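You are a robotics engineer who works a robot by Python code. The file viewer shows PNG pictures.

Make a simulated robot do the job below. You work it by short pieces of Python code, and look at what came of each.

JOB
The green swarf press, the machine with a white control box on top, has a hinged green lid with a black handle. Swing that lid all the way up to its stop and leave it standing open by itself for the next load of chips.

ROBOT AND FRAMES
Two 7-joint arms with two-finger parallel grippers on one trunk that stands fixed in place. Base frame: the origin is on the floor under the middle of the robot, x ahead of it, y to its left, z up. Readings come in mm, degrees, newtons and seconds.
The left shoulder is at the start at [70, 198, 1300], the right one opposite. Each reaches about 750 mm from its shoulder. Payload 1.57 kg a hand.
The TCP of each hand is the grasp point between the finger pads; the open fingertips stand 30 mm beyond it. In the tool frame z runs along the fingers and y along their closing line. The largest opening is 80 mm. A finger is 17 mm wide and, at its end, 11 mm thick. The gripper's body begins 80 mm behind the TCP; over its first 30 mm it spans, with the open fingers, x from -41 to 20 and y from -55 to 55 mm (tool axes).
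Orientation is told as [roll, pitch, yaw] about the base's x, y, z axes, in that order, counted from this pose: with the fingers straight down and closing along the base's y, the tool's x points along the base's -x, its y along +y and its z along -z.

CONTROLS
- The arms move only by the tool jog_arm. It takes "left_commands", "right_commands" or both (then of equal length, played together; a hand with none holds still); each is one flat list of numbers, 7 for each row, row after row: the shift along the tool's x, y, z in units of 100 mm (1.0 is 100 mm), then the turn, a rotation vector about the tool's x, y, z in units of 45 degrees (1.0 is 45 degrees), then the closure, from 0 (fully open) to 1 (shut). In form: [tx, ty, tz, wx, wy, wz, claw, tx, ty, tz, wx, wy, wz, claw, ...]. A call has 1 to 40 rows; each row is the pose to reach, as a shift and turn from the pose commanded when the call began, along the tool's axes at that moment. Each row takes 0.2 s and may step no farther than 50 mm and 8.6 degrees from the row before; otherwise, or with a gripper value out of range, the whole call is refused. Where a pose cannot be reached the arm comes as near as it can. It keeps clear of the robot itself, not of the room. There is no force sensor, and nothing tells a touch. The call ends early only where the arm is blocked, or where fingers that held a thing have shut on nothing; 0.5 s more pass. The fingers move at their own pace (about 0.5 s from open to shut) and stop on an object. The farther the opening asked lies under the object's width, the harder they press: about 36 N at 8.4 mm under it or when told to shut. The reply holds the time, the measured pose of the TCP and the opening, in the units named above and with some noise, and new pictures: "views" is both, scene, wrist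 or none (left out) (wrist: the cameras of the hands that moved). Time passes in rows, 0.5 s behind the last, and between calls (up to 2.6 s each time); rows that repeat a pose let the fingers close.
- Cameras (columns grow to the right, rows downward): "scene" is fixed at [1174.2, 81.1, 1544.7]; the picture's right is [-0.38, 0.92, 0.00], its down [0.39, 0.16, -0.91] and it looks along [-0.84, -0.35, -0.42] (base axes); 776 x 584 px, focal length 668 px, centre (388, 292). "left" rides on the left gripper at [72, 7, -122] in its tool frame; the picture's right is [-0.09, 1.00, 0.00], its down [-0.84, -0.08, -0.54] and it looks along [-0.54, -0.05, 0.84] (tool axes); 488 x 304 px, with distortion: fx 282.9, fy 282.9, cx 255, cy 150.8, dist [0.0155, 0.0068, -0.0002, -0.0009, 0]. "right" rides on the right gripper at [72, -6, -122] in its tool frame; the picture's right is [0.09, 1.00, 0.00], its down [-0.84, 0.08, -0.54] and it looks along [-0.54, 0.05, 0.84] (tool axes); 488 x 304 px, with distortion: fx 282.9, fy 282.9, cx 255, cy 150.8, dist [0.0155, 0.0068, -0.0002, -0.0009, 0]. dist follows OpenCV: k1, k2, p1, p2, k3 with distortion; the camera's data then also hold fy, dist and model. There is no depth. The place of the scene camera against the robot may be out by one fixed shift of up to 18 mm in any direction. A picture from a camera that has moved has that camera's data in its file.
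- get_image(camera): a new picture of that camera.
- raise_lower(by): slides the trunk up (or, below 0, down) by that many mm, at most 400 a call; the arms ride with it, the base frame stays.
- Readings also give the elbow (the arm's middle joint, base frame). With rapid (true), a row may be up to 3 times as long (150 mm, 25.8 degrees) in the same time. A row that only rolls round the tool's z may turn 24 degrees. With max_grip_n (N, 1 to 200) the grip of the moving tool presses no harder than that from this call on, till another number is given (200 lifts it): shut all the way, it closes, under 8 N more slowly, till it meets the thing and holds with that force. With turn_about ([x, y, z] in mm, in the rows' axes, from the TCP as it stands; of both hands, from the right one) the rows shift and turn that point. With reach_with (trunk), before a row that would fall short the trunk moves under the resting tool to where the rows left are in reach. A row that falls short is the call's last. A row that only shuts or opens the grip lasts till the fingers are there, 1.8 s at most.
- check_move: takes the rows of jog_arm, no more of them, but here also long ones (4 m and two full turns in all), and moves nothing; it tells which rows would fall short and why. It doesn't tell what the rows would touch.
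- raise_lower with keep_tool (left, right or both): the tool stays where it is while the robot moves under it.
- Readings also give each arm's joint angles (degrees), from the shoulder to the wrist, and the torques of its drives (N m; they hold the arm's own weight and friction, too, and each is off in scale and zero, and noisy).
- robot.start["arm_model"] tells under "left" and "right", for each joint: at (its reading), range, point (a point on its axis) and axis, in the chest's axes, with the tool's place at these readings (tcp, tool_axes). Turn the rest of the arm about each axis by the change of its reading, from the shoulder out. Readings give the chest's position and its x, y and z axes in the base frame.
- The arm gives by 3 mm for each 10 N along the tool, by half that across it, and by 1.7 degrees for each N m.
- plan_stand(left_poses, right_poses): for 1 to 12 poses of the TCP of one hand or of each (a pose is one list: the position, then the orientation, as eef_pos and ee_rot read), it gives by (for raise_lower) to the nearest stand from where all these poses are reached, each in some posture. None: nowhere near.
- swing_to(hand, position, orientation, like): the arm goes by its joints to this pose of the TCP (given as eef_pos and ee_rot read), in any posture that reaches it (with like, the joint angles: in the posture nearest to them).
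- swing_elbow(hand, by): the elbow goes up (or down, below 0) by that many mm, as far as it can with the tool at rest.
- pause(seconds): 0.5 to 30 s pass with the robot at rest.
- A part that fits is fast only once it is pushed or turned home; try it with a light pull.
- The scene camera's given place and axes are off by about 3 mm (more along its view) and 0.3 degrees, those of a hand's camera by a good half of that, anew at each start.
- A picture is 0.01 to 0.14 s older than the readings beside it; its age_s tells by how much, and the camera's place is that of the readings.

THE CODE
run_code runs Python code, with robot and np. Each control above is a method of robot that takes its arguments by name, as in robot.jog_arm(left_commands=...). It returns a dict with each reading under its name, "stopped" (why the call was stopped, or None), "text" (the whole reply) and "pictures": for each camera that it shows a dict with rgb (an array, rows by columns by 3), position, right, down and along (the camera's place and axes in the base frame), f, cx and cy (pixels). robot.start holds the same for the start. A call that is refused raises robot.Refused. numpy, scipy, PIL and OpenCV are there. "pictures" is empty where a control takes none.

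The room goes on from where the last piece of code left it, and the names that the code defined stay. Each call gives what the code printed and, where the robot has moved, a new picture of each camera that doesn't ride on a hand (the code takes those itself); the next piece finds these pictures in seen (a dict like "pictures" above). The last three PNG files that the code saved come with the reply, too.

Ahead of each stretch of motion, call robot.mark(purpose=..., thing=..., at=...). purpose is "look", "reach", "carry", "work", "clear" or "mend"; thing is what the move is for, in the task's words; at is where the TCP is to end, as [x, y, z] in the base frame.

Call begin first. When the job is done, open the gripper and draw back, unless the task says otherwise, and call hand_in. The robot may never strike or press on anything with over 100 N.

Request:
begin()

```text
The code runs in /workdir/runs/start0.
time_s: 0.0
left_eef_pos: [269.6, 23.1, 1463.8]
left_ee_rot: [0.1, 0.0, 0.0]
left_width: 80.0
left_joint angles: [162.3, 17.6, -114.1, 71.1, -25.9, 115.2, -126.7]
left_joint torques: [4.49, 2.08, 2.29, -4.45, 0.76, 0.04, -0.02]
left_elbow: [154.0, 248.0, 1532.4]
right_eef_pos: [428.5, -353.2, 1333.5]
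right_ee_rot: [0.1, 0.0, -0.1]
right_width: 80.2
right_joint angles: [-15.8, 132.2, 34.5, 86.9, 130.6, -102.3, 20.4]
right_joint torques: [7.82, 6.36, 4.57, -3.17, -0.73, 0.0, 0.0]
right_elbow: [138.8, -373.8, 1466.1]
trunk travel left (down, up): [-874.0, 66.0]
chest position: [2.3, -0.9, 1300.1]
chest axes: [[1.0, -0.0002, -0.0019], [0.0002, 1.0, 0.0009], [0.0019, -0.0009, 1.0]]
at 0 s; pictures: scene
```

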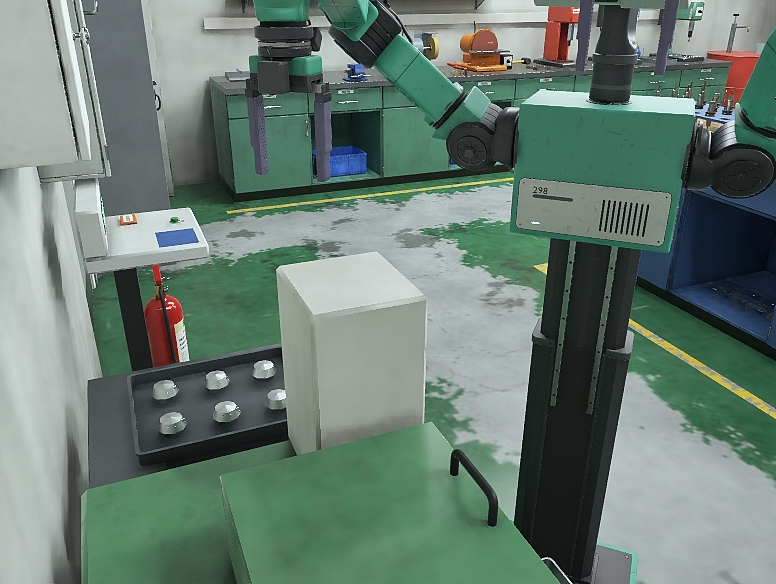

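```python
from PIL import Image
import json
print(robot.start.keys())
print(robot.start['arm_model'])
P={}
for c in ['scene','left','right']:
    r=robot.get_image(camera=c)
    p=r['pictures'][c]; P[c]=p
    print(c,{k:v for k,v in p.items() if k!='rgb'})
    im=Image.fromarray(p['rgb']); im=im.resize((im.width*2,im.height*2),Image.LANCZOS); im.save(c+'.png')
```

```text
dict_keys(['stopped', 'text', 'time_s', 'left_eef_pos', 'left_ee_rot', 'left_width', 'left_joint angles', 'left_joint torques', 'left_elbow', 'right_eef_pos', 'right_ee_rot', 'right_width', 'right_joint angles', 'right_joint torques', 'right_elbow', 'trunk travel left (down, up)', 'chest position', 'chest axes', 'pictures', 'arm_model'])
{'left': {'at': [162.32, 17.62, -114.08, 71.11, -25.89, 115.16, -126.73], 'range': [[-66.0, 170.0], [-23.0, 147.0], [-147.0, 147.0], [2.0, 144.0], [-164.0, 164.0], [-115.0, 115.0], [-172.0, 172.0]], 'point': [[67.5, 134.7, 0.3], [67.5, 199.6, 0.2], [89.1, 222.3, 68.3], [152.5, 251.2, 231.1], [205.1, 200.9, 292.7], [263.8, 26.0, 375.6], [264.0, 25.9, 320.6]], 'axis': [[0.0, -1.0, 0.0009], [-0.9534, 0.0003, 0.3018], [-0.2877, -0.3035, -0.9084], [0.8331, 0.3885, -0.3937], [-0.5401, 0.7249, -0.4276], [0.8016, 0.5979, 0.0012], [-0.0027, 0.0015, 1.0]], 'slides': [False, False, False, False, False, False, False], 'tcp': [264.4, 25.7, 165.6], 'tool_axes': [[-1.0, 0.0001, -0.0027], [0.0001, 1.0, -0.0015], [0.0027, -0.0015, -1.0]]}, 'right': {'at': [-15.8, 132.22, 34.49, 86.89, 130.61, -102.28, 20.37], 'range': [[-66.0, 170.0], [-23.0, 147.0], [-147.0, 147.0], [2.0, 144.0], [-164.0, 164.0], [-115.0, 115.0], [-172.0, 172.0]], 'point': [[67.5, -132.3, 0.6], [67.5, -197.1, 0.6], [81.1, -252.6, 49.2], [138.1, -371.4, 167.4], [225.3, -361.5, 204.8], [422.8, -349.4, 246.6], [423.0, -349.5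, 191.6]], 'axis': [[0.0, -1.0, 0.0009], [-0.9627, 0.0003, 0.2705], [0.1818, -0.74, 0.6476], [-0.38, 0.5545, 0.7403], [0.9155, 0.34, 0.2152], [0.3478, -0.9376, 0.0016], [0.003, -0.0006, -1.0]], 'slides': [False, False, False, False, False, False, False], 'tcp': [423.5, -349.6, 36.6], 'tool_axes': [[-1.0, 0.0004, -0.003], [0.0004, 1.0, -0.0006], [0.003, -0.0006, -1.0]]}}
scene {'position': array([1174.2,   81.1, 1544.7]), 'right': array([-0.3829,  0.9238,  0.    ]), 'down': array([ 0.3909,  0.162 , -0.9061]), 'along': array([-0.837 , -0.347 , -0.4231]), 'f': 667.5, 'cx': 388.0, 'cy': 292.0, 'age_s': 0.122}
left {'position': array([ 198.7,   29. , 1584.4]), 'right': array([9.200e-02, 9.957e-01, 4.000e-04]), 'down': array([ 0.8375, -0.0775,  0.5409]), 'along': array([ 0.5386, -0.0494, -0.8411]), 'f': 282.9, 'cx': 255.0, 'cy': 150.8, 'fy': 282.9, 'dist': array([ 0.0155,  0.0068, -0.0002, -0.0009,  0.    ]), 'model': 'radial', 'age_s': 0.116}
right {'position': array([ 356.5, -359. , 1455.9]), 'right': array([-0.0916,  0.9958,  0.0013]), 'down': array([0.837 , 0.0763, 0.5418]), 'along': array([ 0.5395,  0.0507, -0.8404]), 'f': 282.9, 'cx': 255.0, 'cy': 150.8, 'fy': 282.9, 'dist': array([ 0.0155,  0.0068, -0.0002, -0.0009,  0.    ]), 'model': 'radial', 'age_s': 0.12}
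at 0 s; pictures: scene.png, left.png, right.png
```

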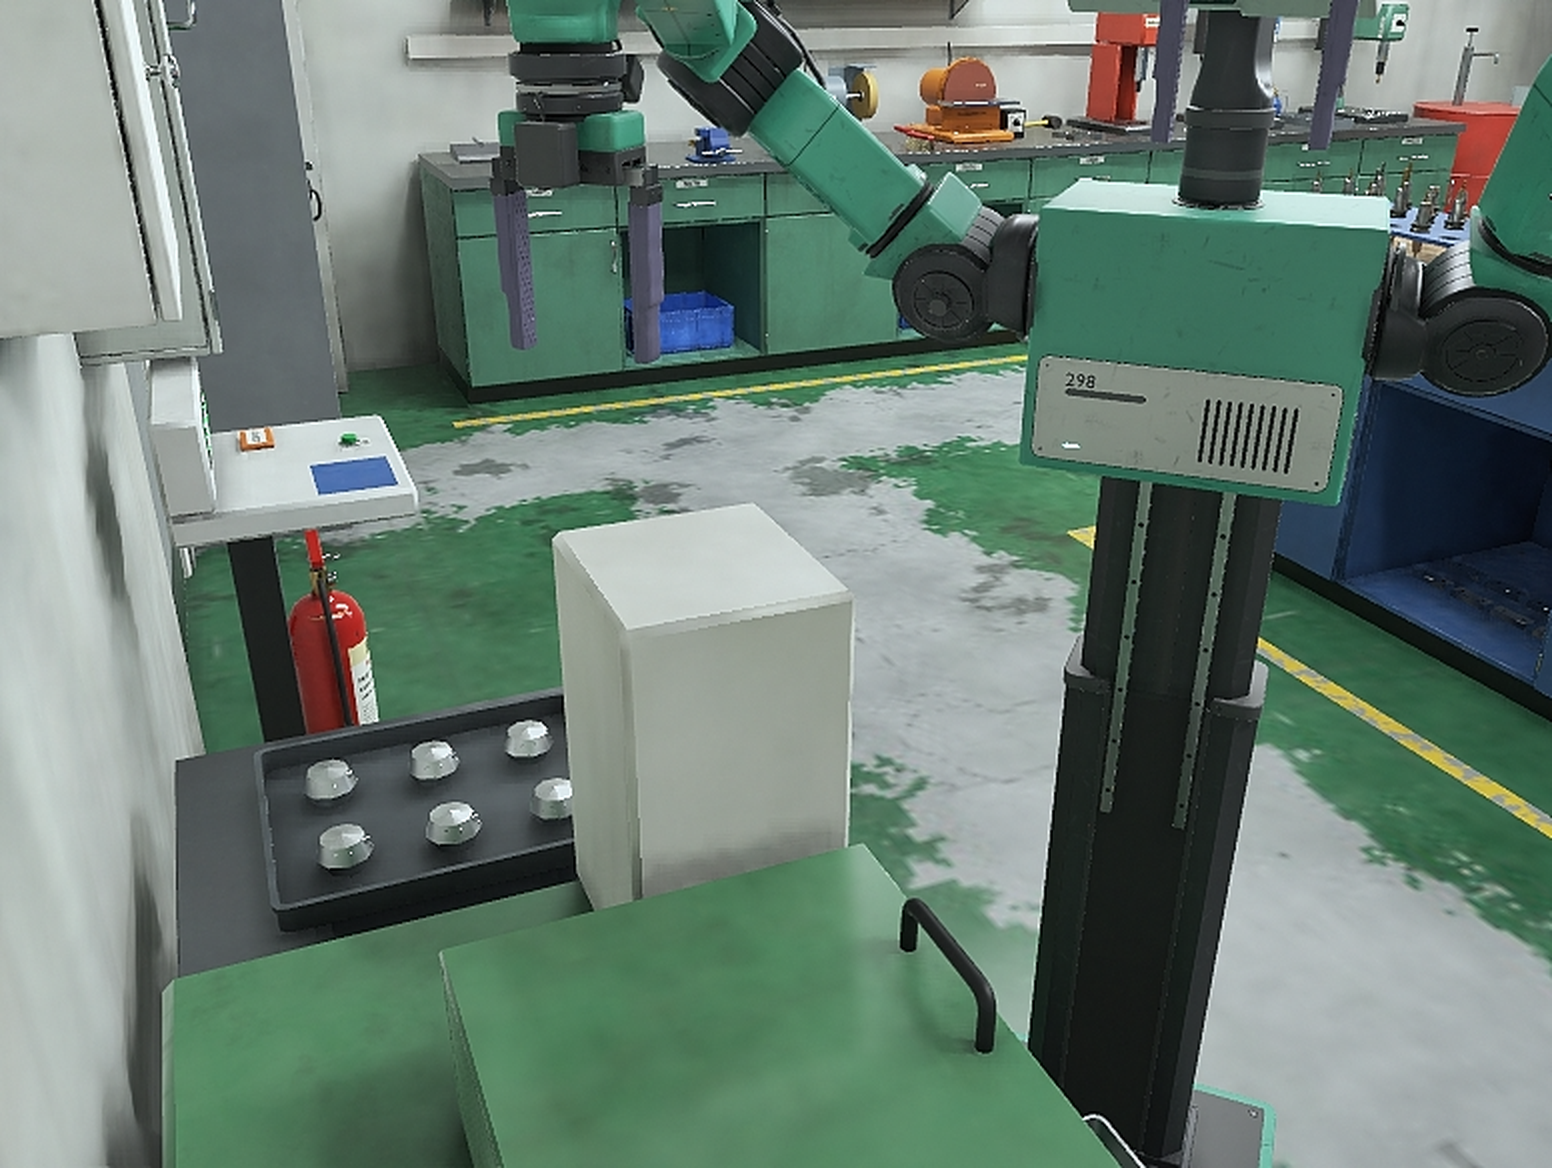

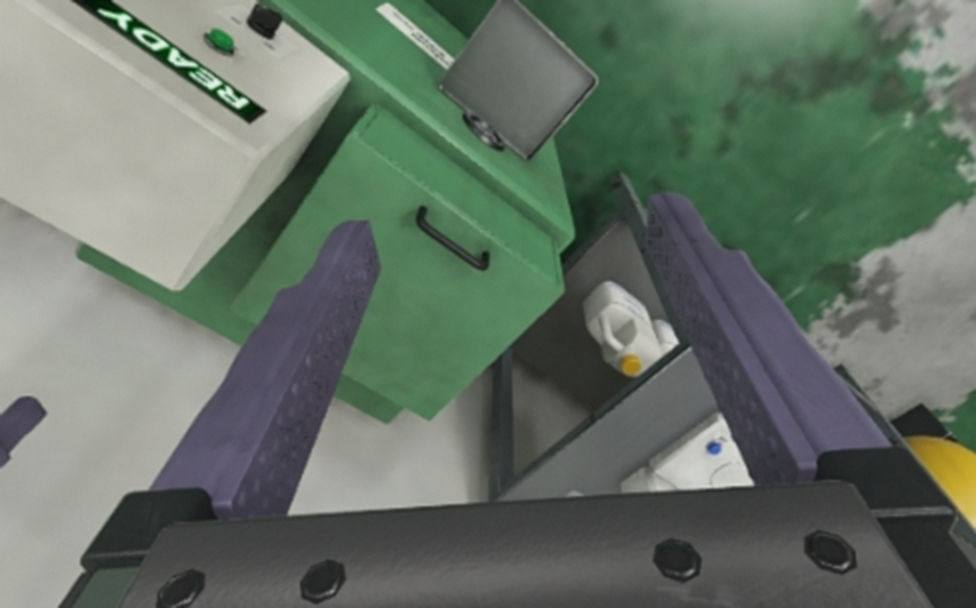

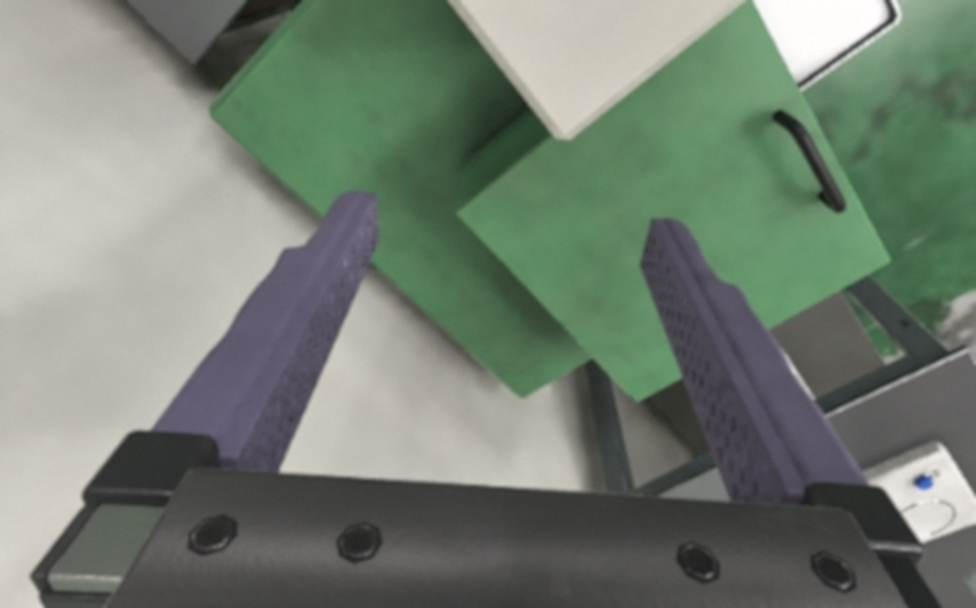

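```python
from PIL import ImageDraw
import cv2
def crop(p,box,s,name,grid=10):
    im=Image.fromarray(p['rgb'] if isinstance(p,dict) else p).crop(box); im=im.resize((im.width*s,im.height*s),Image.BICUBIC)
    d=ImageDraw.Draw(im)
    for x in range((box[0]//grid+1)*grid,box[2],grid):
        X=(x-box[0]+.5)*s; d.line([X,0,X,8],fill='yellow'); 
        if x%(2*grid)==0:d.text((X-8,10),str(x),fill='yellow')
    for y in range((box[1]//grid+1)*grid,box[3],grid):
        Y=(y-box[1]+.5)*s; d.line([0,Y,8,Y],fill='yellow'); 
        if y%(2*grid)==0:d.text((10,Y-5),str(y),fill='yellow')
    im.save(name)
def avg(c,n=8):
    ps=[robot.get_image(camera=c)['pictures'][c] for i in range(n)]
    p=dict(ps[-1]); p['rgb']=np.mean([q['rgb'].astype(float) for q in ps],0).round().astype(np.uint8)
    for k in ['position','right','down','along']: p[k]=np.mean([q[k] for q in ps],0)
    return p
for c in P: P[c]=avg(c,5)
crop(P['scene'],(200,400,600,584),4,'scene.png')
crop(P['left'],(100,30,310,220),6,'left.png')
crop(P['right'],(210,0,470,220),6,'right.png')
print(robot.get_image(camera='scene')['text'])
```

```text
taken
at 0 s; pictures: scene.png, left.png, right.png
```

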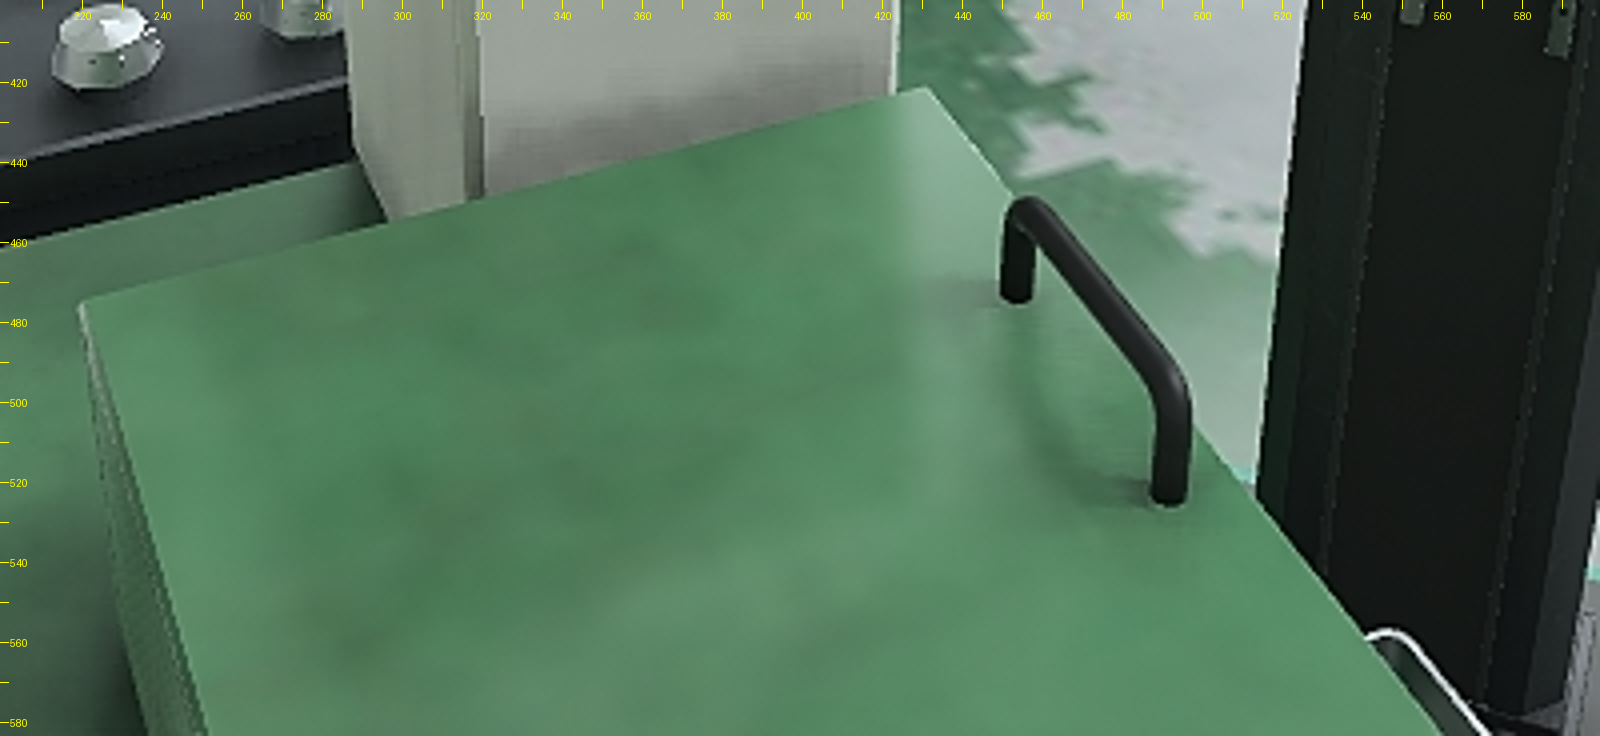

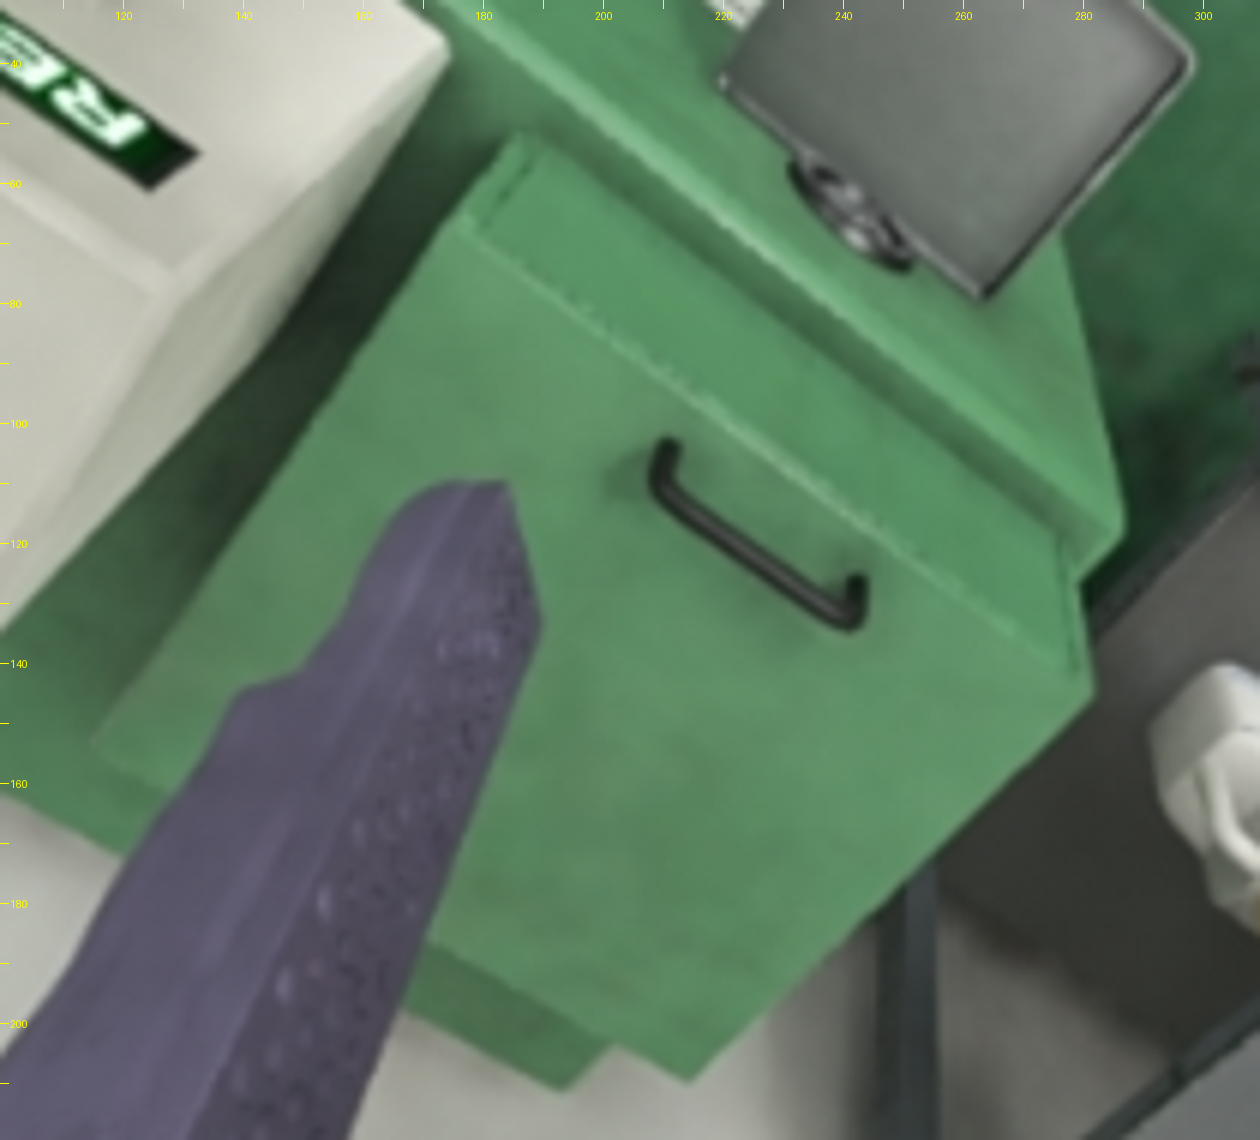

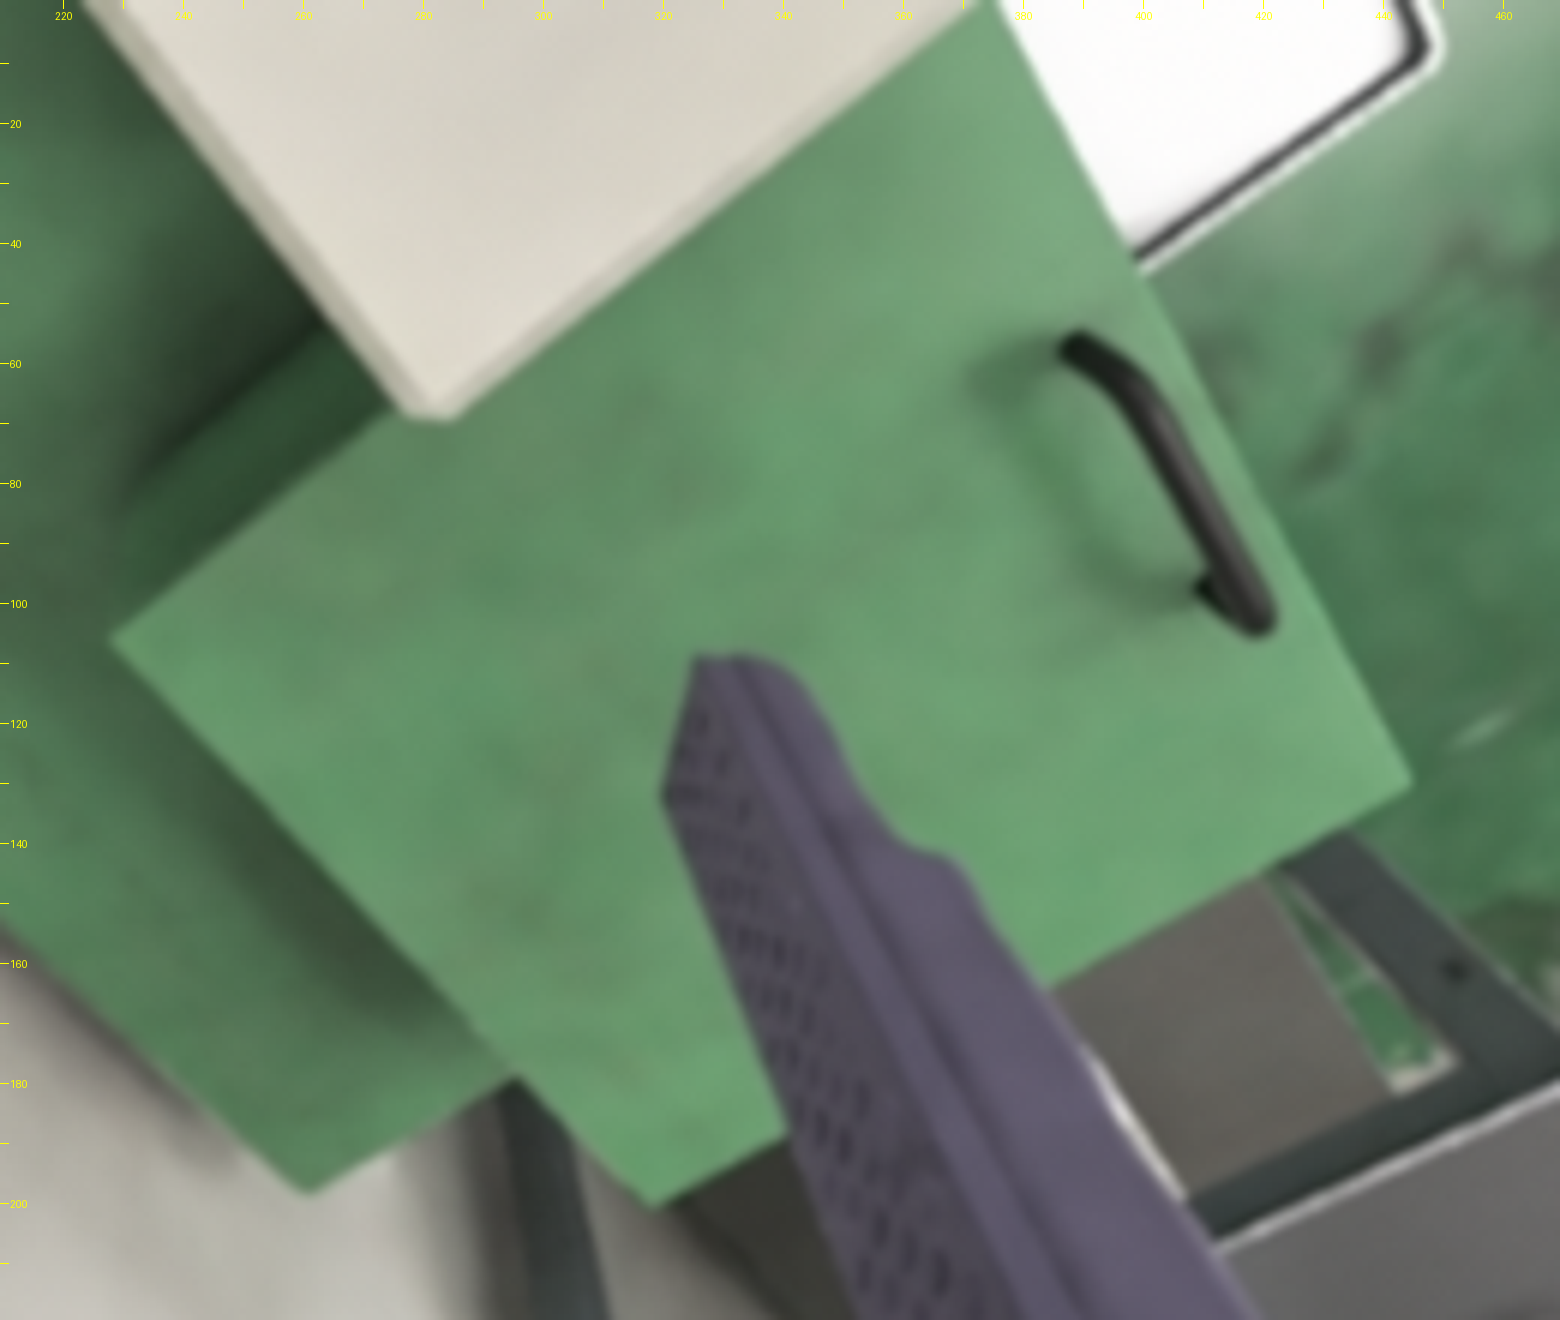

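```python
np.set_printoptions(precision=1,suppress=True,linewidth=150)
def ray(p,uv):
    K=np.array([[p['f'],0,p['cx']],[0,p.get('fy',p['f']),p['cy']],[0,0,1]])
    n=cv2.undistortPoints(np.array([[uv]],float),K,np.array(p.get('dist',np.zeros(5)),float))[0,0]
    d=p['right']*n[0]+p['down']*n[1]+p['along']; return np.array(p['position'],float),d/np.linalg.norm(d)
def proj(p,X):
    X=np.atleast_2d(X)-p['position']; c=np.stack([X@p['right'],X@p['down'],X@p['along']],1)
    K=np.array([[p['f'],0,p['cx']],[0,p.get('fy',p['f']),p['cy']],[0,0,1]])
    return cv2.projectPoints(c,np.zeros(3),np.zeros(3),K,np.array(p.get('dist',np.zeros(5)),float))[0][:,0]
def tri(obs):
    A=np.zeros((3,3));b=np.zeros(3)
    for p,uv in obs:
        o,d=ray(p,uv);M=np.eye(3)-np.outer(d,d);A+=M;b+=M@o
    X=np.linalg.solve(A,b)
    return X,[ (proj(p,X)[0]-uv) for p,uv in obs]
def onz(p,uv,z):
    o,d=ray(p,uv);return o+d*(z-o[2])/d[2]
S=lambda x,y:(P['scene'],np.array([200+x/4-.5,400+y/4-.5]))
L=lambda x,y:(P['left'],np.array([100+x/6-.5,30+y/6-.5]))
R=lambda x,y:(P['right'],np.array([210+x/6-.5,0+y/6-.5]))
pts={'footA':[S(1016,295),L(668,447),R(1075,348)],
'footB':[S(1168,497),L(857,584),R(1210,587)],
'frontR':[S(928,86),L(452,218)],
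'frontL':[L(1096,693),R(1414,782)],
'backR':[S(79,303),L(90,746),R(108,640)],
'backL':[L(690,1084),R(652,1212)],
'topA':[S(1020,203),L(655,485),R(1128,380)],
'topB':[S(1176,388),L(853,625),R(1265,626)],
'bodyBackL':[L(562,1093),R(308,1198)],
'boxBackL':[(P['scene'],np.array([313.,315.])),(P['left'],np.array([88.,144.])),R(428,415)],
'boxFrontL':[(P['scene'],np.array([425.,296.])),L(165,292)],
}
T={}
for k,v in pts.items():
    X,e=tri(v);T[k]=X;print(k,X,e)
    if len(v)==3: print('   LR',tri(v[1:]))
```

```text
footA [ 470.4 -108.1  933.1] [array([3.7, 0.2]), array([-1. ,  0.7]), array([-1.5, -0.1])]
   LR (array([ 469.8, -105.2,  932.6]), [array([0.1, 0.3]), array([-0. , -0.4])])
footB [540.9 -37.3 932.3] [array([ 3.5, -0.1]), array([-0.7,  0.5]), array([-1.4, -0.2])]
   LR (array([540.1, -35.1, 932.7]), [array([0.1, 0.3]), array([-0. , -0.4])])
frontR [ 369.9 -175.7  931.7] [array([2.7, 1.3]), array([-2. ,  0.5])]
frontL [605.8  65.7 930. ] [array([-0., -0.]), array([0. , 0.1])]
backR [ 595.  -398.5  930.2] [array([6.7, 1.9]), array([-0.7,  1. ]), array([-3.3,  0.7])]
   LR (array([ 589.5, -391.8,  935.8]), [array([0.1, 0.3]), array([-0.1, -0.4])])
backL [ 827.1 -157.3  932.6] [array([0. , 0.1]), array([-0. , -0.1])]
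topA [ 469.7 -108.5  971.4] [array([3.9, 0.3]), array([-1.2,  0.6]), array([-1.6,  0. ])]
   LR (array([ 469.2, -105.4,  970.3]), [array([0.1, 0.2]), array([-0. , -0.3])])
topB [538.1 -38.5 972. ] [array([3.3, 0.6]), array([-1.3,  0.3]), array([-0.6,  0.1])]
   LR (array([539. , -35.5, 969.1]), [array([-0. , -0.1]), array([0. , 0.1])])
bodyBackL [ 968.2 -283.3  784.7] [array([ 0. , -0.2]), array([-0. ,  0.2])]
boxBackL [ 453.8 -321.2 1121.9] [array([5.6, 3.3]), array([-3.7,  1.9]), array([-2. ,  0.4])]
   LR (array([ 454.9, -318.2, 1114.2]), [array([0.1, 0.2]), array([-0.1, -0.3])])
boxFrontL [ 333.9 -203.1 1121.5] [array([3.3, 2.1]), array([-3.5,  1. ])]
at 0 s; pictures: none, as the robot has not moved
```

```python
from scipy.spatial.transform import Rotation as Rot, Slerp
from scipy.optimize import least_squares
# scene camera shift from points the two hand cameras fix
def res(s):
    p=dict(P['scene']);p['position']=P['scene']['position']+s
    return np.concatenate([proj(p,tri(pts[k][1:])[0])[0]-pts[k][0][1] for k in ['footA','footB','backR','topA','topB','boxBackL']]+[s/10])
sh=least_squares(res,np.zeros(3));print('shift',sh.x,sh.fun)
SH=sh.x
def fix(p):
    p=dict(p);p['position']=np.array(p['position'])+SH;return p
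SC=fix(P['scene'])
for k,v in pts.items():
    v=[(SC,uv) if p is P['scene'] else (p,uv) for p,uv in v]
    T[k],e=tri(v);print(k,T[k],e)
d=(T['frontL']-T['frontR'])+(T['backL']-T['backR']); a1=np.degrees(np.arctan2(d[1],d[0]))
d=(T['backL']-T['frontL'])+(T['backR']-T['frontR']); a2=np.degrees(np.arctan2(d[1],d[0]))+90
print(a1,a2); a=np.radians((a1+a2)/2)
V=np.array([np.cos(a),np.sin(a),0]);U=np.array([np.sin(a),-np.cos(a),0]);Z=np.array([0,0,1.])
M=np.stack([U,V,Z],1)
for k in T:print(k,T[k]@M)
print('box top',[onz(SC,np.array(q,float),1117)@M for q in [(276,268),(377,251),(426,296),(313,316)]])
print('wall-floor',[onz(SC,np.array(q,float),0)@M for q in [(101,375),(94,300)]])
AM=robot.start['arm_model']
def fk(side,q,chest=np.array([2.3,-0.9,1300.1])):
    m=AM[side];Rm=np.eye(3);t=np.zeros(3);ps=[]
    for i in range(7):
        p=np.array(m['point'][i]);ax=np.array(m['axis'][i]);ax=ax/np.linalg.norm(ax)
        ps.append(Rm@p+t+chest)
        Ri=Rot.from_rotvec(ax*np.radians(q[i]-m['at'][i])).as_matrix()
        t=t+Rm@(p-Ri@p);Rm=Rm@Ri
    return Rm@np.array(m['tcp'])+t+chest,Rm@np.array(m['tool_axes']).T,np.array(ps)
q=np.array(AM['right']['at'])
for e in [2,10,20,30,40,60]:
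    q[3]=e;ps=fk('right',q)[2];print(e,np.linalg.norm(ps[5]-ps[1]))
print('shoulders',fk('right',q)[2][1]@M,fk('left',AM['left']['at'])[2][1]@M)
crop(P['scene'],(0,0,220,300),4,'scene.png')
crop(P['scene'],(190,450,290,584),9,'left.png')
```

```text
shift [-21.4   2.1 -18.7] [ 0.2 -0.7  0.4 -0.4  0.7 -4.2  0.4 -0.8  0.3  2.8 -2.   3.3 -2.1  0.2 -1.9]
footA [ 470.1 -105.2  931.9] [array([ 0.1, -0.1]), array([0.2, 0.3]), array([-0.2, -0.4])]
footB [540.4 -35.2 932.3] [array([ 0.3, -0.1]), array([0.1, 0.3]), array([-0.2, -0.3])]
frontR [ 369.5 -171.3  930.2] [array([-0.1, -0. ]), array([ 0., -0.])]
frontL [605.8  65.7 930. ] [array([-0., -0.]), array([0. , 0.1])]
backR [ 591.7 -392.7  931.3] [array([-0.5, -0.7]), array([0.8, 0.1]), array([-0.4, -0.4])]
backL [ 827.1 -157.3  932.6] [array([0. , 0.1]), array([-0. , -0.1])]
topA [ 469.6 -105.5  969.4] [array([ 0.2, -0.2]), array([0.1, 0.2]), array([-0.3, -0.2])]
topB [537.9 -36.2 971.4] [array([0.1, 0.5]), array([-0.4,  0. ]), array([ 0.5, -0. ])]
bodyBackL [ 968.2 -283.3  784.7] [array([ 0. , -0.2]), array([-0. ,  0.2])]
boxBackL [ 453.3 -317.  1117.8] [array([-0.8,  0.6]), array([-0.5,  0.3]), array([ 1.4, -0.7])]
boxFrontL [ 334.1 -199.  1116.2] [array([-0.2, -0.1]), array([ 0.1, -0.1])]
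45.04442895462791 44.93287998008387
footA [406.8 258.1 931.9]
footB [406.9 357.3 932.3]
frontR [382.4 140.2 930.2]
frontL [381.8 474.9 930. ]
backR [696.  140.8 931.3]
backL [696.  473.7 932.6]
topA [406.6 257.5 969.4]
topB [405.9 354.8 971.4]
bodyBackL [884.8 484.5 784.7]
boxBackL [ 544.6   96.5 1117.8]
boxFrontL [ 377.    95.6 1116.2]
box top [array([ 549.7,  -84.7, 1117. ]), array([ 376.5,  -91.7, 1117. ]), array([ 376.3,   98. , 1117. ]), array([ 543.7,   96.6, 1117. ])]
wall-floor [array([  958.7, -1840.4,     0. ]), array([  976.4, -2645.8,     0. ])]
2 539.6579409800815
10 544.3876928662983
20 546.6094629828345
30 544.7159760939863
40 538.7221136614689
60 514.6539145651027
shoulders [ 189.4  -90.6 1300.7] [ -91.2  189.8 1300.3]
at 0 s; pictures: scene.png, left.png
```

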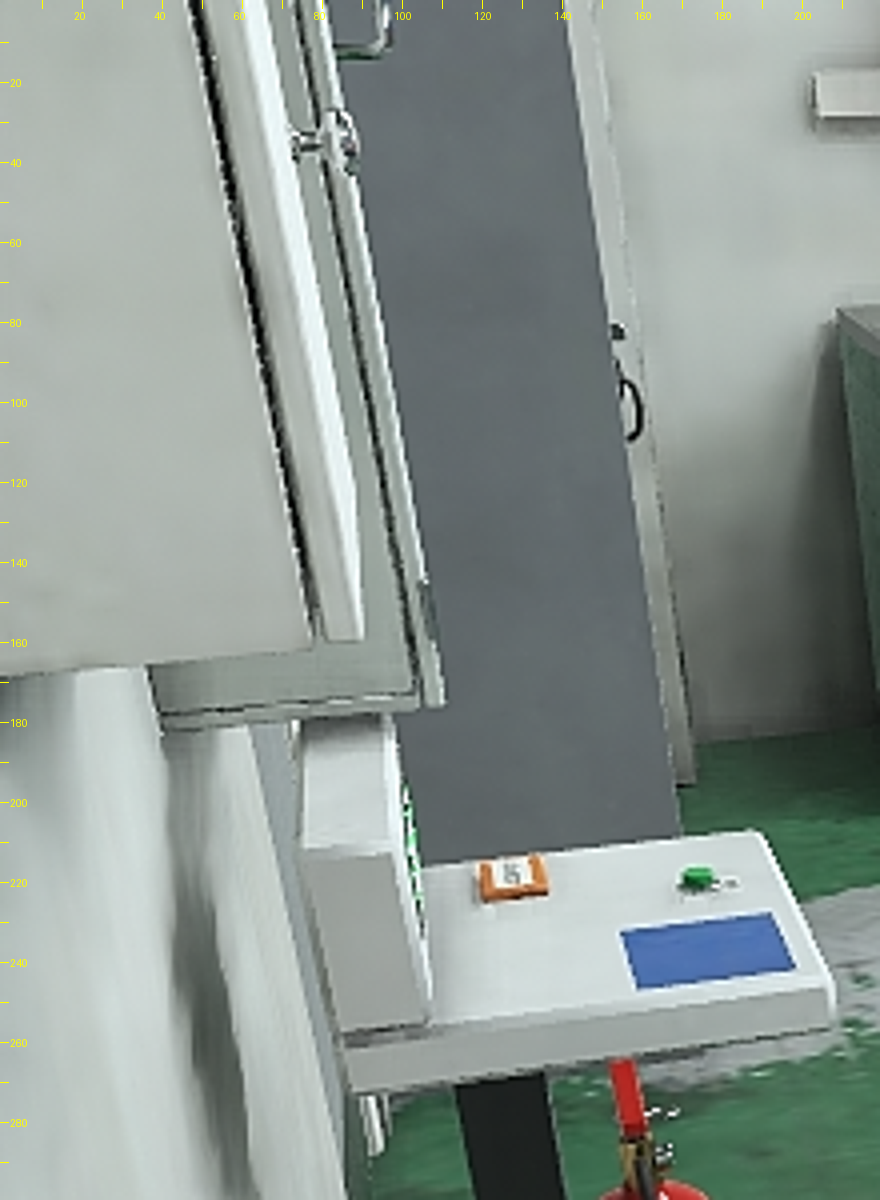

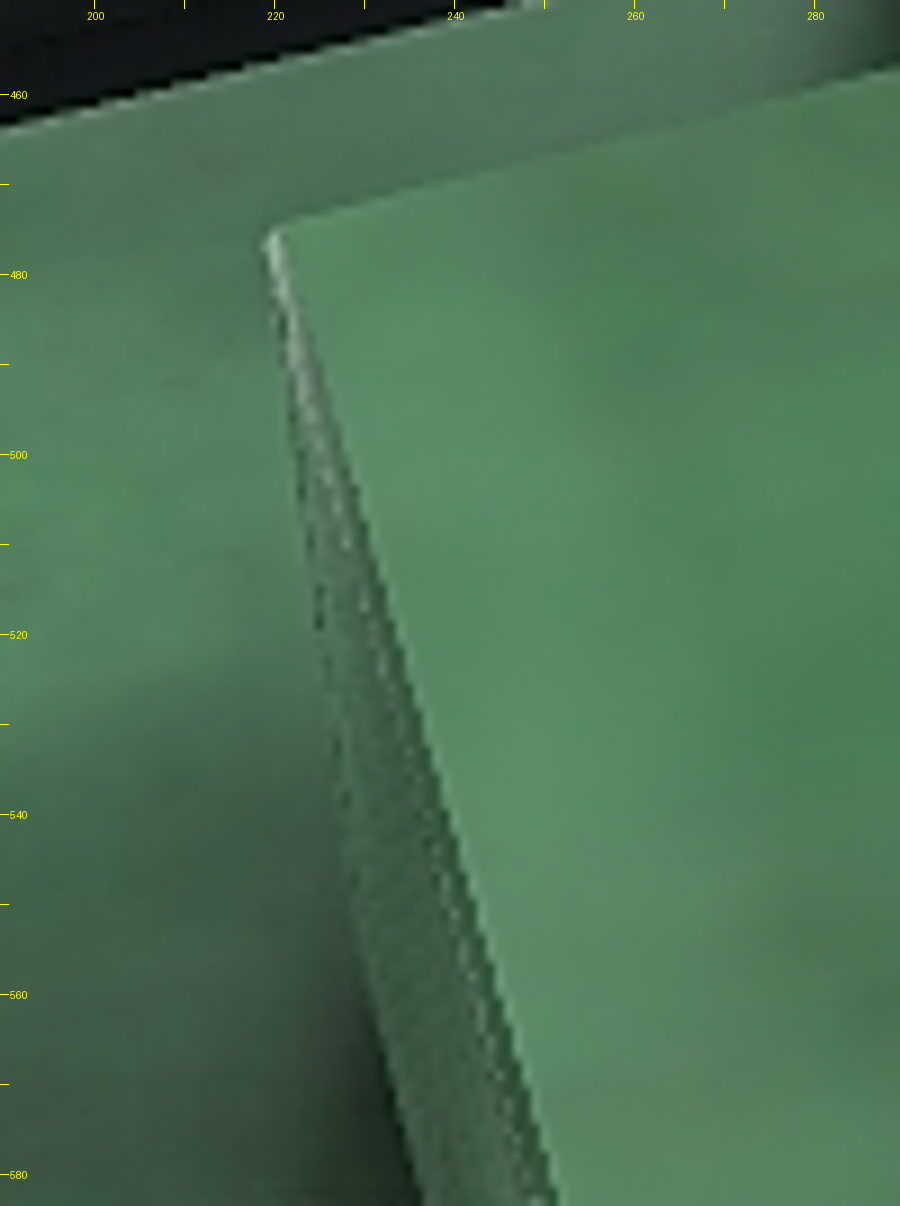

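```python
# bar centre line from three views (planes through the bar's axis)
obs=[(SC,S(1098,283)[1]),L(750,562),R(1200,500)]
A=[];b=[]
for p,uv in obs:
    o,d=ray(p,uv);o=o@M;d=d@M;n=np.array([d[2],-d[0]]);n/=np.linalg.norm(n);A.append(n);b.append(n@o[[0,2]])
bar=np.linalg.lstsq(np.array(A),np.array(b),rcond=None)[0];print('bar u,z',bar,np.array(A)@bar-b)
R0=np.diag([-1.,1,-1])
def eul2R(e):return Rot.from_euler('xyz',e,degrees=True).as_matrix()@R0
def R2eul(Rm):return Rot.from_matrix(Rm@R0.T).as_euler('xyz',degrees=True)
W=lambda u,v,z:M@np.array([u,v,z],float)
HU,HZ=695.,929.
def lidax(th):
    t=np.radians(th);return -np.cos(t)*U+np.sin(t)*Z, np.sin(t)*U+np.cos(t)*Z
def lidpt(th,r,v,n):
    er,en=lidax(th);return W(HU,v,HZ)+r*er+n*en
def leftpose(th,phi,back=8,v=305):
    B=lidpt(th,HU-bar[0],v,bar[1]-HZ);f=np.radians(phi)
    z=np.cos(f)*U-np.sin(f)*Z;x=-V;y=np.cross(z,x)
    return B-back*z,np.stack([x,y,z],1)
def rightpose(th,tau,psi,w,r=262,v=170,n=0,back=0):
    # (r,v,n): inner tip of the finger under the lid
    er,en=lidax(th);t=np.radians(tau);s=np.radians(psi)
    z0=np.cos(t)*V-np.sin(t)*er
    z=np.cos(s)*z0+np.sin(s)*en;y=-np.cos(s)*en+np.sin(s)*z0;x=np.cross(y,z)
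    return lidpt(th,r,v,n)-(30+back)*z-w/2*y,np.stack([x,y,z],1)
def ik(side,pose,q0):
    lo,hi=np.array(AM[side]['range']).T
    def f(q):
        p,Rm,ps=fk(side,q)
        return np.r_[p-pose[0],200*Rot.from_matrix(Rm@pose[1].T).as_rotvec(),0.02*(q-q0)]
    s=least_squares(f,np.clip(q0,lo+.5,hi-.5),bounds=(lo,hi));return s.x,np.linalg.norm(s.fun[:6])
CMD={s:(np.array(robot.start[s+'_eef_pos']),eul2R(robot.start[s+'_ee_rot'])) for s in ['left','right']}
def rows(side,poses,ws):
    p0,Ra=CMD[side];out=[]
    for (p,Rm),w in zip(poses,ws):
        out+=list(Ra.T@(p-p0)/100)+list(np.degrees(Rot.from_matrix(Ra.T@Rm).as_rotvec())/45)+[float(np.clip(1-w/80,0,1))]
    return [float(x) for x in out]
def ease(n):
    t=np.arange(1,n+1)/n;return 0.25*t+0.75*(1-np.cos(np.pi*t))/2
def path(a,b,n,via=None):
    sl=Slerp([0,1],Rot.from_matrix([a[1],b[1]]));c=(a[0]+b[0])/2 if via is None else via
    return [((1-s)**2*a[0]+2*s*(1-s)*c+s*s*b[0],sl(s).as_matrix()) for s in ease(n)]
pre=leftpose(0,25,back=75)
pl=path(CMD['left'],pre,16)
print(pre[0],R2eul(pre[1]))
full=pl+[leftpose(0,25,back=40),leftpose(0,25)]+[leftpose(t,25+22*t/55) for t in np.linspace(5,55,11)]
q=np.array(AM['left']['at'])
for ps_ in full:
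    q,e=ik('left',ps_,q);print(ps_[0]@M,q,round(e,1),fk('left',q)[2][3]@M)
print(robot.check_move(left_commands=rows('left',full,[30]*len(full)))['text'])
fr=path(CMD['right'],rightpose(55,40,0,30,back=60),10)+[rightpose(55,40,0,30,back=30)]+[rightpose(t,np.interp(t,[55,95],[40,15]),np.interp(t,[55,90,115],[0,20,33]),26) for t in np.arange(55,116,5)]
q=np.array(AM['right']['at'])
for ps_ in fr:
    q,e=ik('right',ps_,q);J=fk('right',q)[2];print(ps_[0]@M,q,round(e,1),J[3]@M,J[5]@M)
print(robot.check_move(right_commands=rows('right',fr,[30]*len(fr)))['text'])
crop(P['scene'],(220,0,420,200),6,'scene.png')
```

```text
bar u,z [406.7 975.9] [ 0.2  0.1 -0.3]
[ 455.2  -23.9 1007.6] [-65.  -0.  45.]
[ 178.   209.2 1453.4] [ 161.6   19.1 -114.4   74.3  -26.4  111.6 -125.5] 0.0 [ -70.2  292.6 1528.8]
[ 184.1  212.9 1436.5] [ 161.1   22.  -114.8   79.7  -27.2  106.2 -123.3] 0.0 [ -78.4  302.3 1524.8]
[ 192.4  217.8 1413.6] [ 160.3   25.8 -115.6   86.5  -28.6   99.  -120.6] 0.0 [ -88.3  314.7 1518.5]
[ 202.6  223.9 1385.2] [ 159.1   30.  -116.8   94.2  -30.9   90.2 -117.5] 0.0 [ -98.9  328.7 1509.7]
[ 214.5  231.  1352.1] [ 157.5   34.4 -118.7  102.1  -34.3   80.2 -114. ] 0.0 [-108.8  343.4 1498.6]
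[ 227.8  238.9 1315.4] [ 155.4   38.4 -121.5  109.8  -39.    69.  -110.1] 0.0 [-116.9  357.7 1485.7]
[ 241.9  247.3 1276.2] [ 152.8   41.6 -125.5  116.6  -45.2   56.9 -105.7] 0.0 [-121.5  370.5 1472.5]
[ 256.5  256.  1235.7] [ 149.7   43.2 -130.6  121.8  -53.1   43.8 -100.2] 0.0 [-120.5  380.8 1461.1]
[ 271.1  264.7 1195.2] [ 146.7   41.9 -137.1  124.8  -62.5   29.5  -92.7] 0.0 [-110.5  386.8 1455.3]
[ 285.2  273.1 1156. ] [ 146.6   33.5 -146.8  125.3  -72.2   11.2  -80.2] 0.0 [ -81.9  376.3 1468.7]
[ 298.5  281.  1119.3] [ 124.5   42.7 -128.3  124.6 -115.4   22.8  -46.4] 0.0 [ -77.4  420.8 1398.7]
[ 310.4  288.1 1086.2] [ 107.2   46.2 -118.5  124.1 -137.2   27.4  -34.2] 0.0 [ -75.4  436.8 1344.4]
[ 320.6  294.2 1057.8] [  93.5   47.3 -111.7  122.4 -153.1   29.2  -26.3] 0.0 [ -75.2  440.7 1301.8]
[ 328.9  299.1 1034.9] [  81.1   47.8 -104.7  119.9 -164.    29.5  -23. ] 0.0 [ -78.8  438.3 1264.5]
[ 335.   302.8 1018. ] [  60.2   49.3  -87.1  115.8 -164.    27.5  -35.8] 0.0 [ -98.9  424.4 1210.4]
[ 338.7  305.  1007.6] [  49.    48.3  -77.4  113.  -164.    25.5  -42.7] 0.0 [-108.   411.3 1182.6]
[370.5 305.  992.8] [  50.    40.8  -78.5  103.9 -164.    23.9  -43.6] 0.0 [ -77.3  405.5 1171.9]
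[399.5 305.  979.3] [  51.5   34.   -79.9   94.8 -164.    21.7  -43.9] 0.0 [ -48.4  397.8 1165.8]
[ 404.8  305.  1004.5] [  57.8   34.2  -82.4   96.6 -155.8   25.5  -46.4] 0.0 [ -39.8  407.4 1185.4]
[ 412.2  305.  1029.1] [  63.6   33.4  -84.1   96.8 -147.7   28.9  -49.4] 0.0 [ -29.4  413.6 1203.9]
[ 421.8  305.  1053. ] [  68.8   31.9  -84.9   95.6 -139.6   32.   -53. ] 0.0 [ -17.6  416.7 1220.8]
[ 433.4  305.  1076. ] [  73.    29.5  -84.8   93.1 -132.    35.1  -57.1] 0.0 [  -4.4  416.7 1235.5]
[ 447.   305.  1097.9] [  76.4   26.5  -84.1   89.3 -125.1   38.3  -61.5] 0.0 [  10.3  413.8 1248. ]
[ 462.4  305.  1118.6] [  79.1   22.7  -82.8   84.1 -119.1   41.6  -66.1] 0.0 [  26.7  407.9 1258.6]
[ 479.5  305.  1137.8] [  81.4   18.1  -81.3   77.5 -114.    44.9  -70.9] 0.0 [  44.9  398.7 1268.2]
[ 498.3  305.  1155.5] [  83.5   12.7  -79.5   69.3 -109.8   48.2  -75.9] 0.0 [  64.8  385.6 1277.3]
[ 518.4  305.  1171.5] [  85.4    6.2  -77.7   59.1 -106.2   51.2  -81.5] 0.0 [  86.2  367.4 1286.7]
[ 539.9  305.  1185.6] [  87.5   -1.8  -75.4   45.7 -103.2   53.8  -88.5] 0.0 [ 109.3  341.4 1297.2]
[ 562.6  305.  1197.9] [ 90.6 -13.4 -71.8  25.1 -99.9  55.6 -99.1] 0.0 [ 135.4  298.1 1312.1]
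every row is in reach
[ 551.5   55.4 1327.7] [-14.3 129.9  33.8  90.9 128.3 -99.2  19.5] 0.0 [ 363.6 -173.4 1461.9] [ 543.7   49.7 1537.5]
[ 549.2   59.2 1317.2] [-10.3 125.2  32.4  98.9 123.9 -94.8  18.8] 0.0 [ 363.5 -192.8 1450.5] [ 527.7   42.7 1525.5]
[ 546.1   64.3 1302.8] [ -4.9 118.   30.  109.1 116.8 -89.8  17.8] 0.0 [ 365.3 -217.2 1428. ] [ 507.4   31.6 1506.6]
[ 542.4   70.5 1285.4] [  1.3 106.7  26.4 120.2 105.8 -86.8  16. ] 0.0 [ 372.1 -241.1 1385.3] [ 486.1   16.6 1480.4]
[ 538.3   77.2 1266.6] [  1.8  88.6  28.2 130.4  90.2 -89.8  11.4] 0.0 [ 383.4 -250.3 1308.9] [ 467.5   -1.  1448.1]
[ 534.2   83.9 1247.7] [ -4.3  73.2  32.8 138.1  77.3 -89.4   1.7] 0.0 [ 375.1 -249.3 1241.4] [ 454.2  -19.1 1412.3]
[ 530.5   90.1 1230.3] [-10.8  61.6  35.3 143.1  68.7 -84.4 -10.2] 0.0 [ 352.3 -249.5 1194. ] [ 447.   -35.1 1376.8]
[ 527.3   95.3 1215.9] [   9.5   27.4   24.1  144.    49.4 -103.5  -34.9] 0.1 [ 321.3 -135.8 1091.6] [ 445.   -47.5 1346. ]
[ 525.1   99.  1205.4] [  13.1   12.3   26.   144.    42.1 -107.1  -51.2] 0.0 [ 291.8  -80.6 1071.4] [ 445.4  -55.6 1323. ]
[ 523.8  101.1 1199.6] [  13.     7.7   27.7  144.    41.6 -106.4  -58. ] 0.0 [ 278.4  -67.  1066.8] [ 446.4  -59.8 1310.2]
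[ 534.9  124.  1183.8] [  12.2    6.9   23.1  139.8   37.4 -100.7  -59.4] 0.0 [ 273.1  -64.8 1065.1] [ 457.4  -36.8 1294.4]
[ 544.3  147.  1166.9] [ 11.8   6.   19.  135.4  33.7 -95.2 -60.5] 0.0 [ 268.5  -61.2 1063.9] [ 466.8  -13.8 1277.4]
[ 564.8  145.5 1177.6] [ 16.6   7.   23.  130.3  38.7 -96.1 -59.5] 0.0 [ 286.2  -52.4 1071.9] [ 492.7  -22.2 1281.3]
[ 586.   144.1 1186.3] [ 21.1   8.1  26.3 124.8  42.4 -96.1 -58.3] 0.0 [ 302.2  -45.2 1080.7] [ 517.9  -29.6 1282.7]
[ 607.8  142.8 1193.2] [ 25.1   9.3  28.8 118.9  45.1 -95.5 -57.1] 0.0 [ 316.6  -39.4 1090.1] [ 542.1  -35.9 1281.9]
[ 629.9  141.6 1198.1] [ 28.9  10.5  30.9 112.8  46.9 -94.2 -55.7] 0.0 [ 329.5  -34.7 1099.7] [ 565.1  -40.9 1279.1]
[ 652.3  140.6 1201. ] [ 32.4  11.6  32.5 106.5  48.  -92.4 -54.2] 0.0 [ 341.2  -30.9 1109.4] [ 586.6  -44.7 1274.8]
[ 674.7  139.7 1202. ] [ 35.6  12.8  33.8 100.2  48.5 -90.2 -52.5] 0.0 [ 351.7  -27.9 1119.3] [ 606.6  -47.3 1269.1]
[ 697.   139.  1201.2] [ 38.8  13.9  34.7  93.7  48.4 -87.5 -50.7] 0.0 [ 361.4  -25.6 1129.3] [ 625.1  -48.5 1262.6]
[ 719.   138.4 1198.4] [ 41.9  15.3  35.4  86.9  48.2 -84.6 -48.7] 0.0 [ 371.1  -24.3 1140.2] [ 643.   -48.8 1255.4]
[ 741.   138.4 1195.5] [ 46.1  18.   33.6  79.1  46.1 -82.5 -45.9] 0.0 [ 384.5  -25.4 1156.3] [ 661.4  -45.1 1259.5]
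[ 762.6  138.5 1190.9] [ 50.8  20.9  31.3  70.   44.2 -80.  -43.4] 0.0 [ 397.9  -27.5 1175.2] [ 680.4  -40.9 1262.7]
[ 783.8  138.7 1184.4] [ 56.6  24.2  28.2  58.8  42.8 -76.7 -41.6] 0.0 [ 411.4  -30.6 1199.1] [ 699.9  -36.3 1264.9]
[ 804.3  138.9 1176.3] [ 65.2  28.4  22.8  42.7  42.5 -71.8 -41.2] 0.0 [ 425.7  -35.9 1234.6] [ 719.9  -31.2 1266. ]
every row is in reach
at 0 s; pictures: scene, scene.png
```

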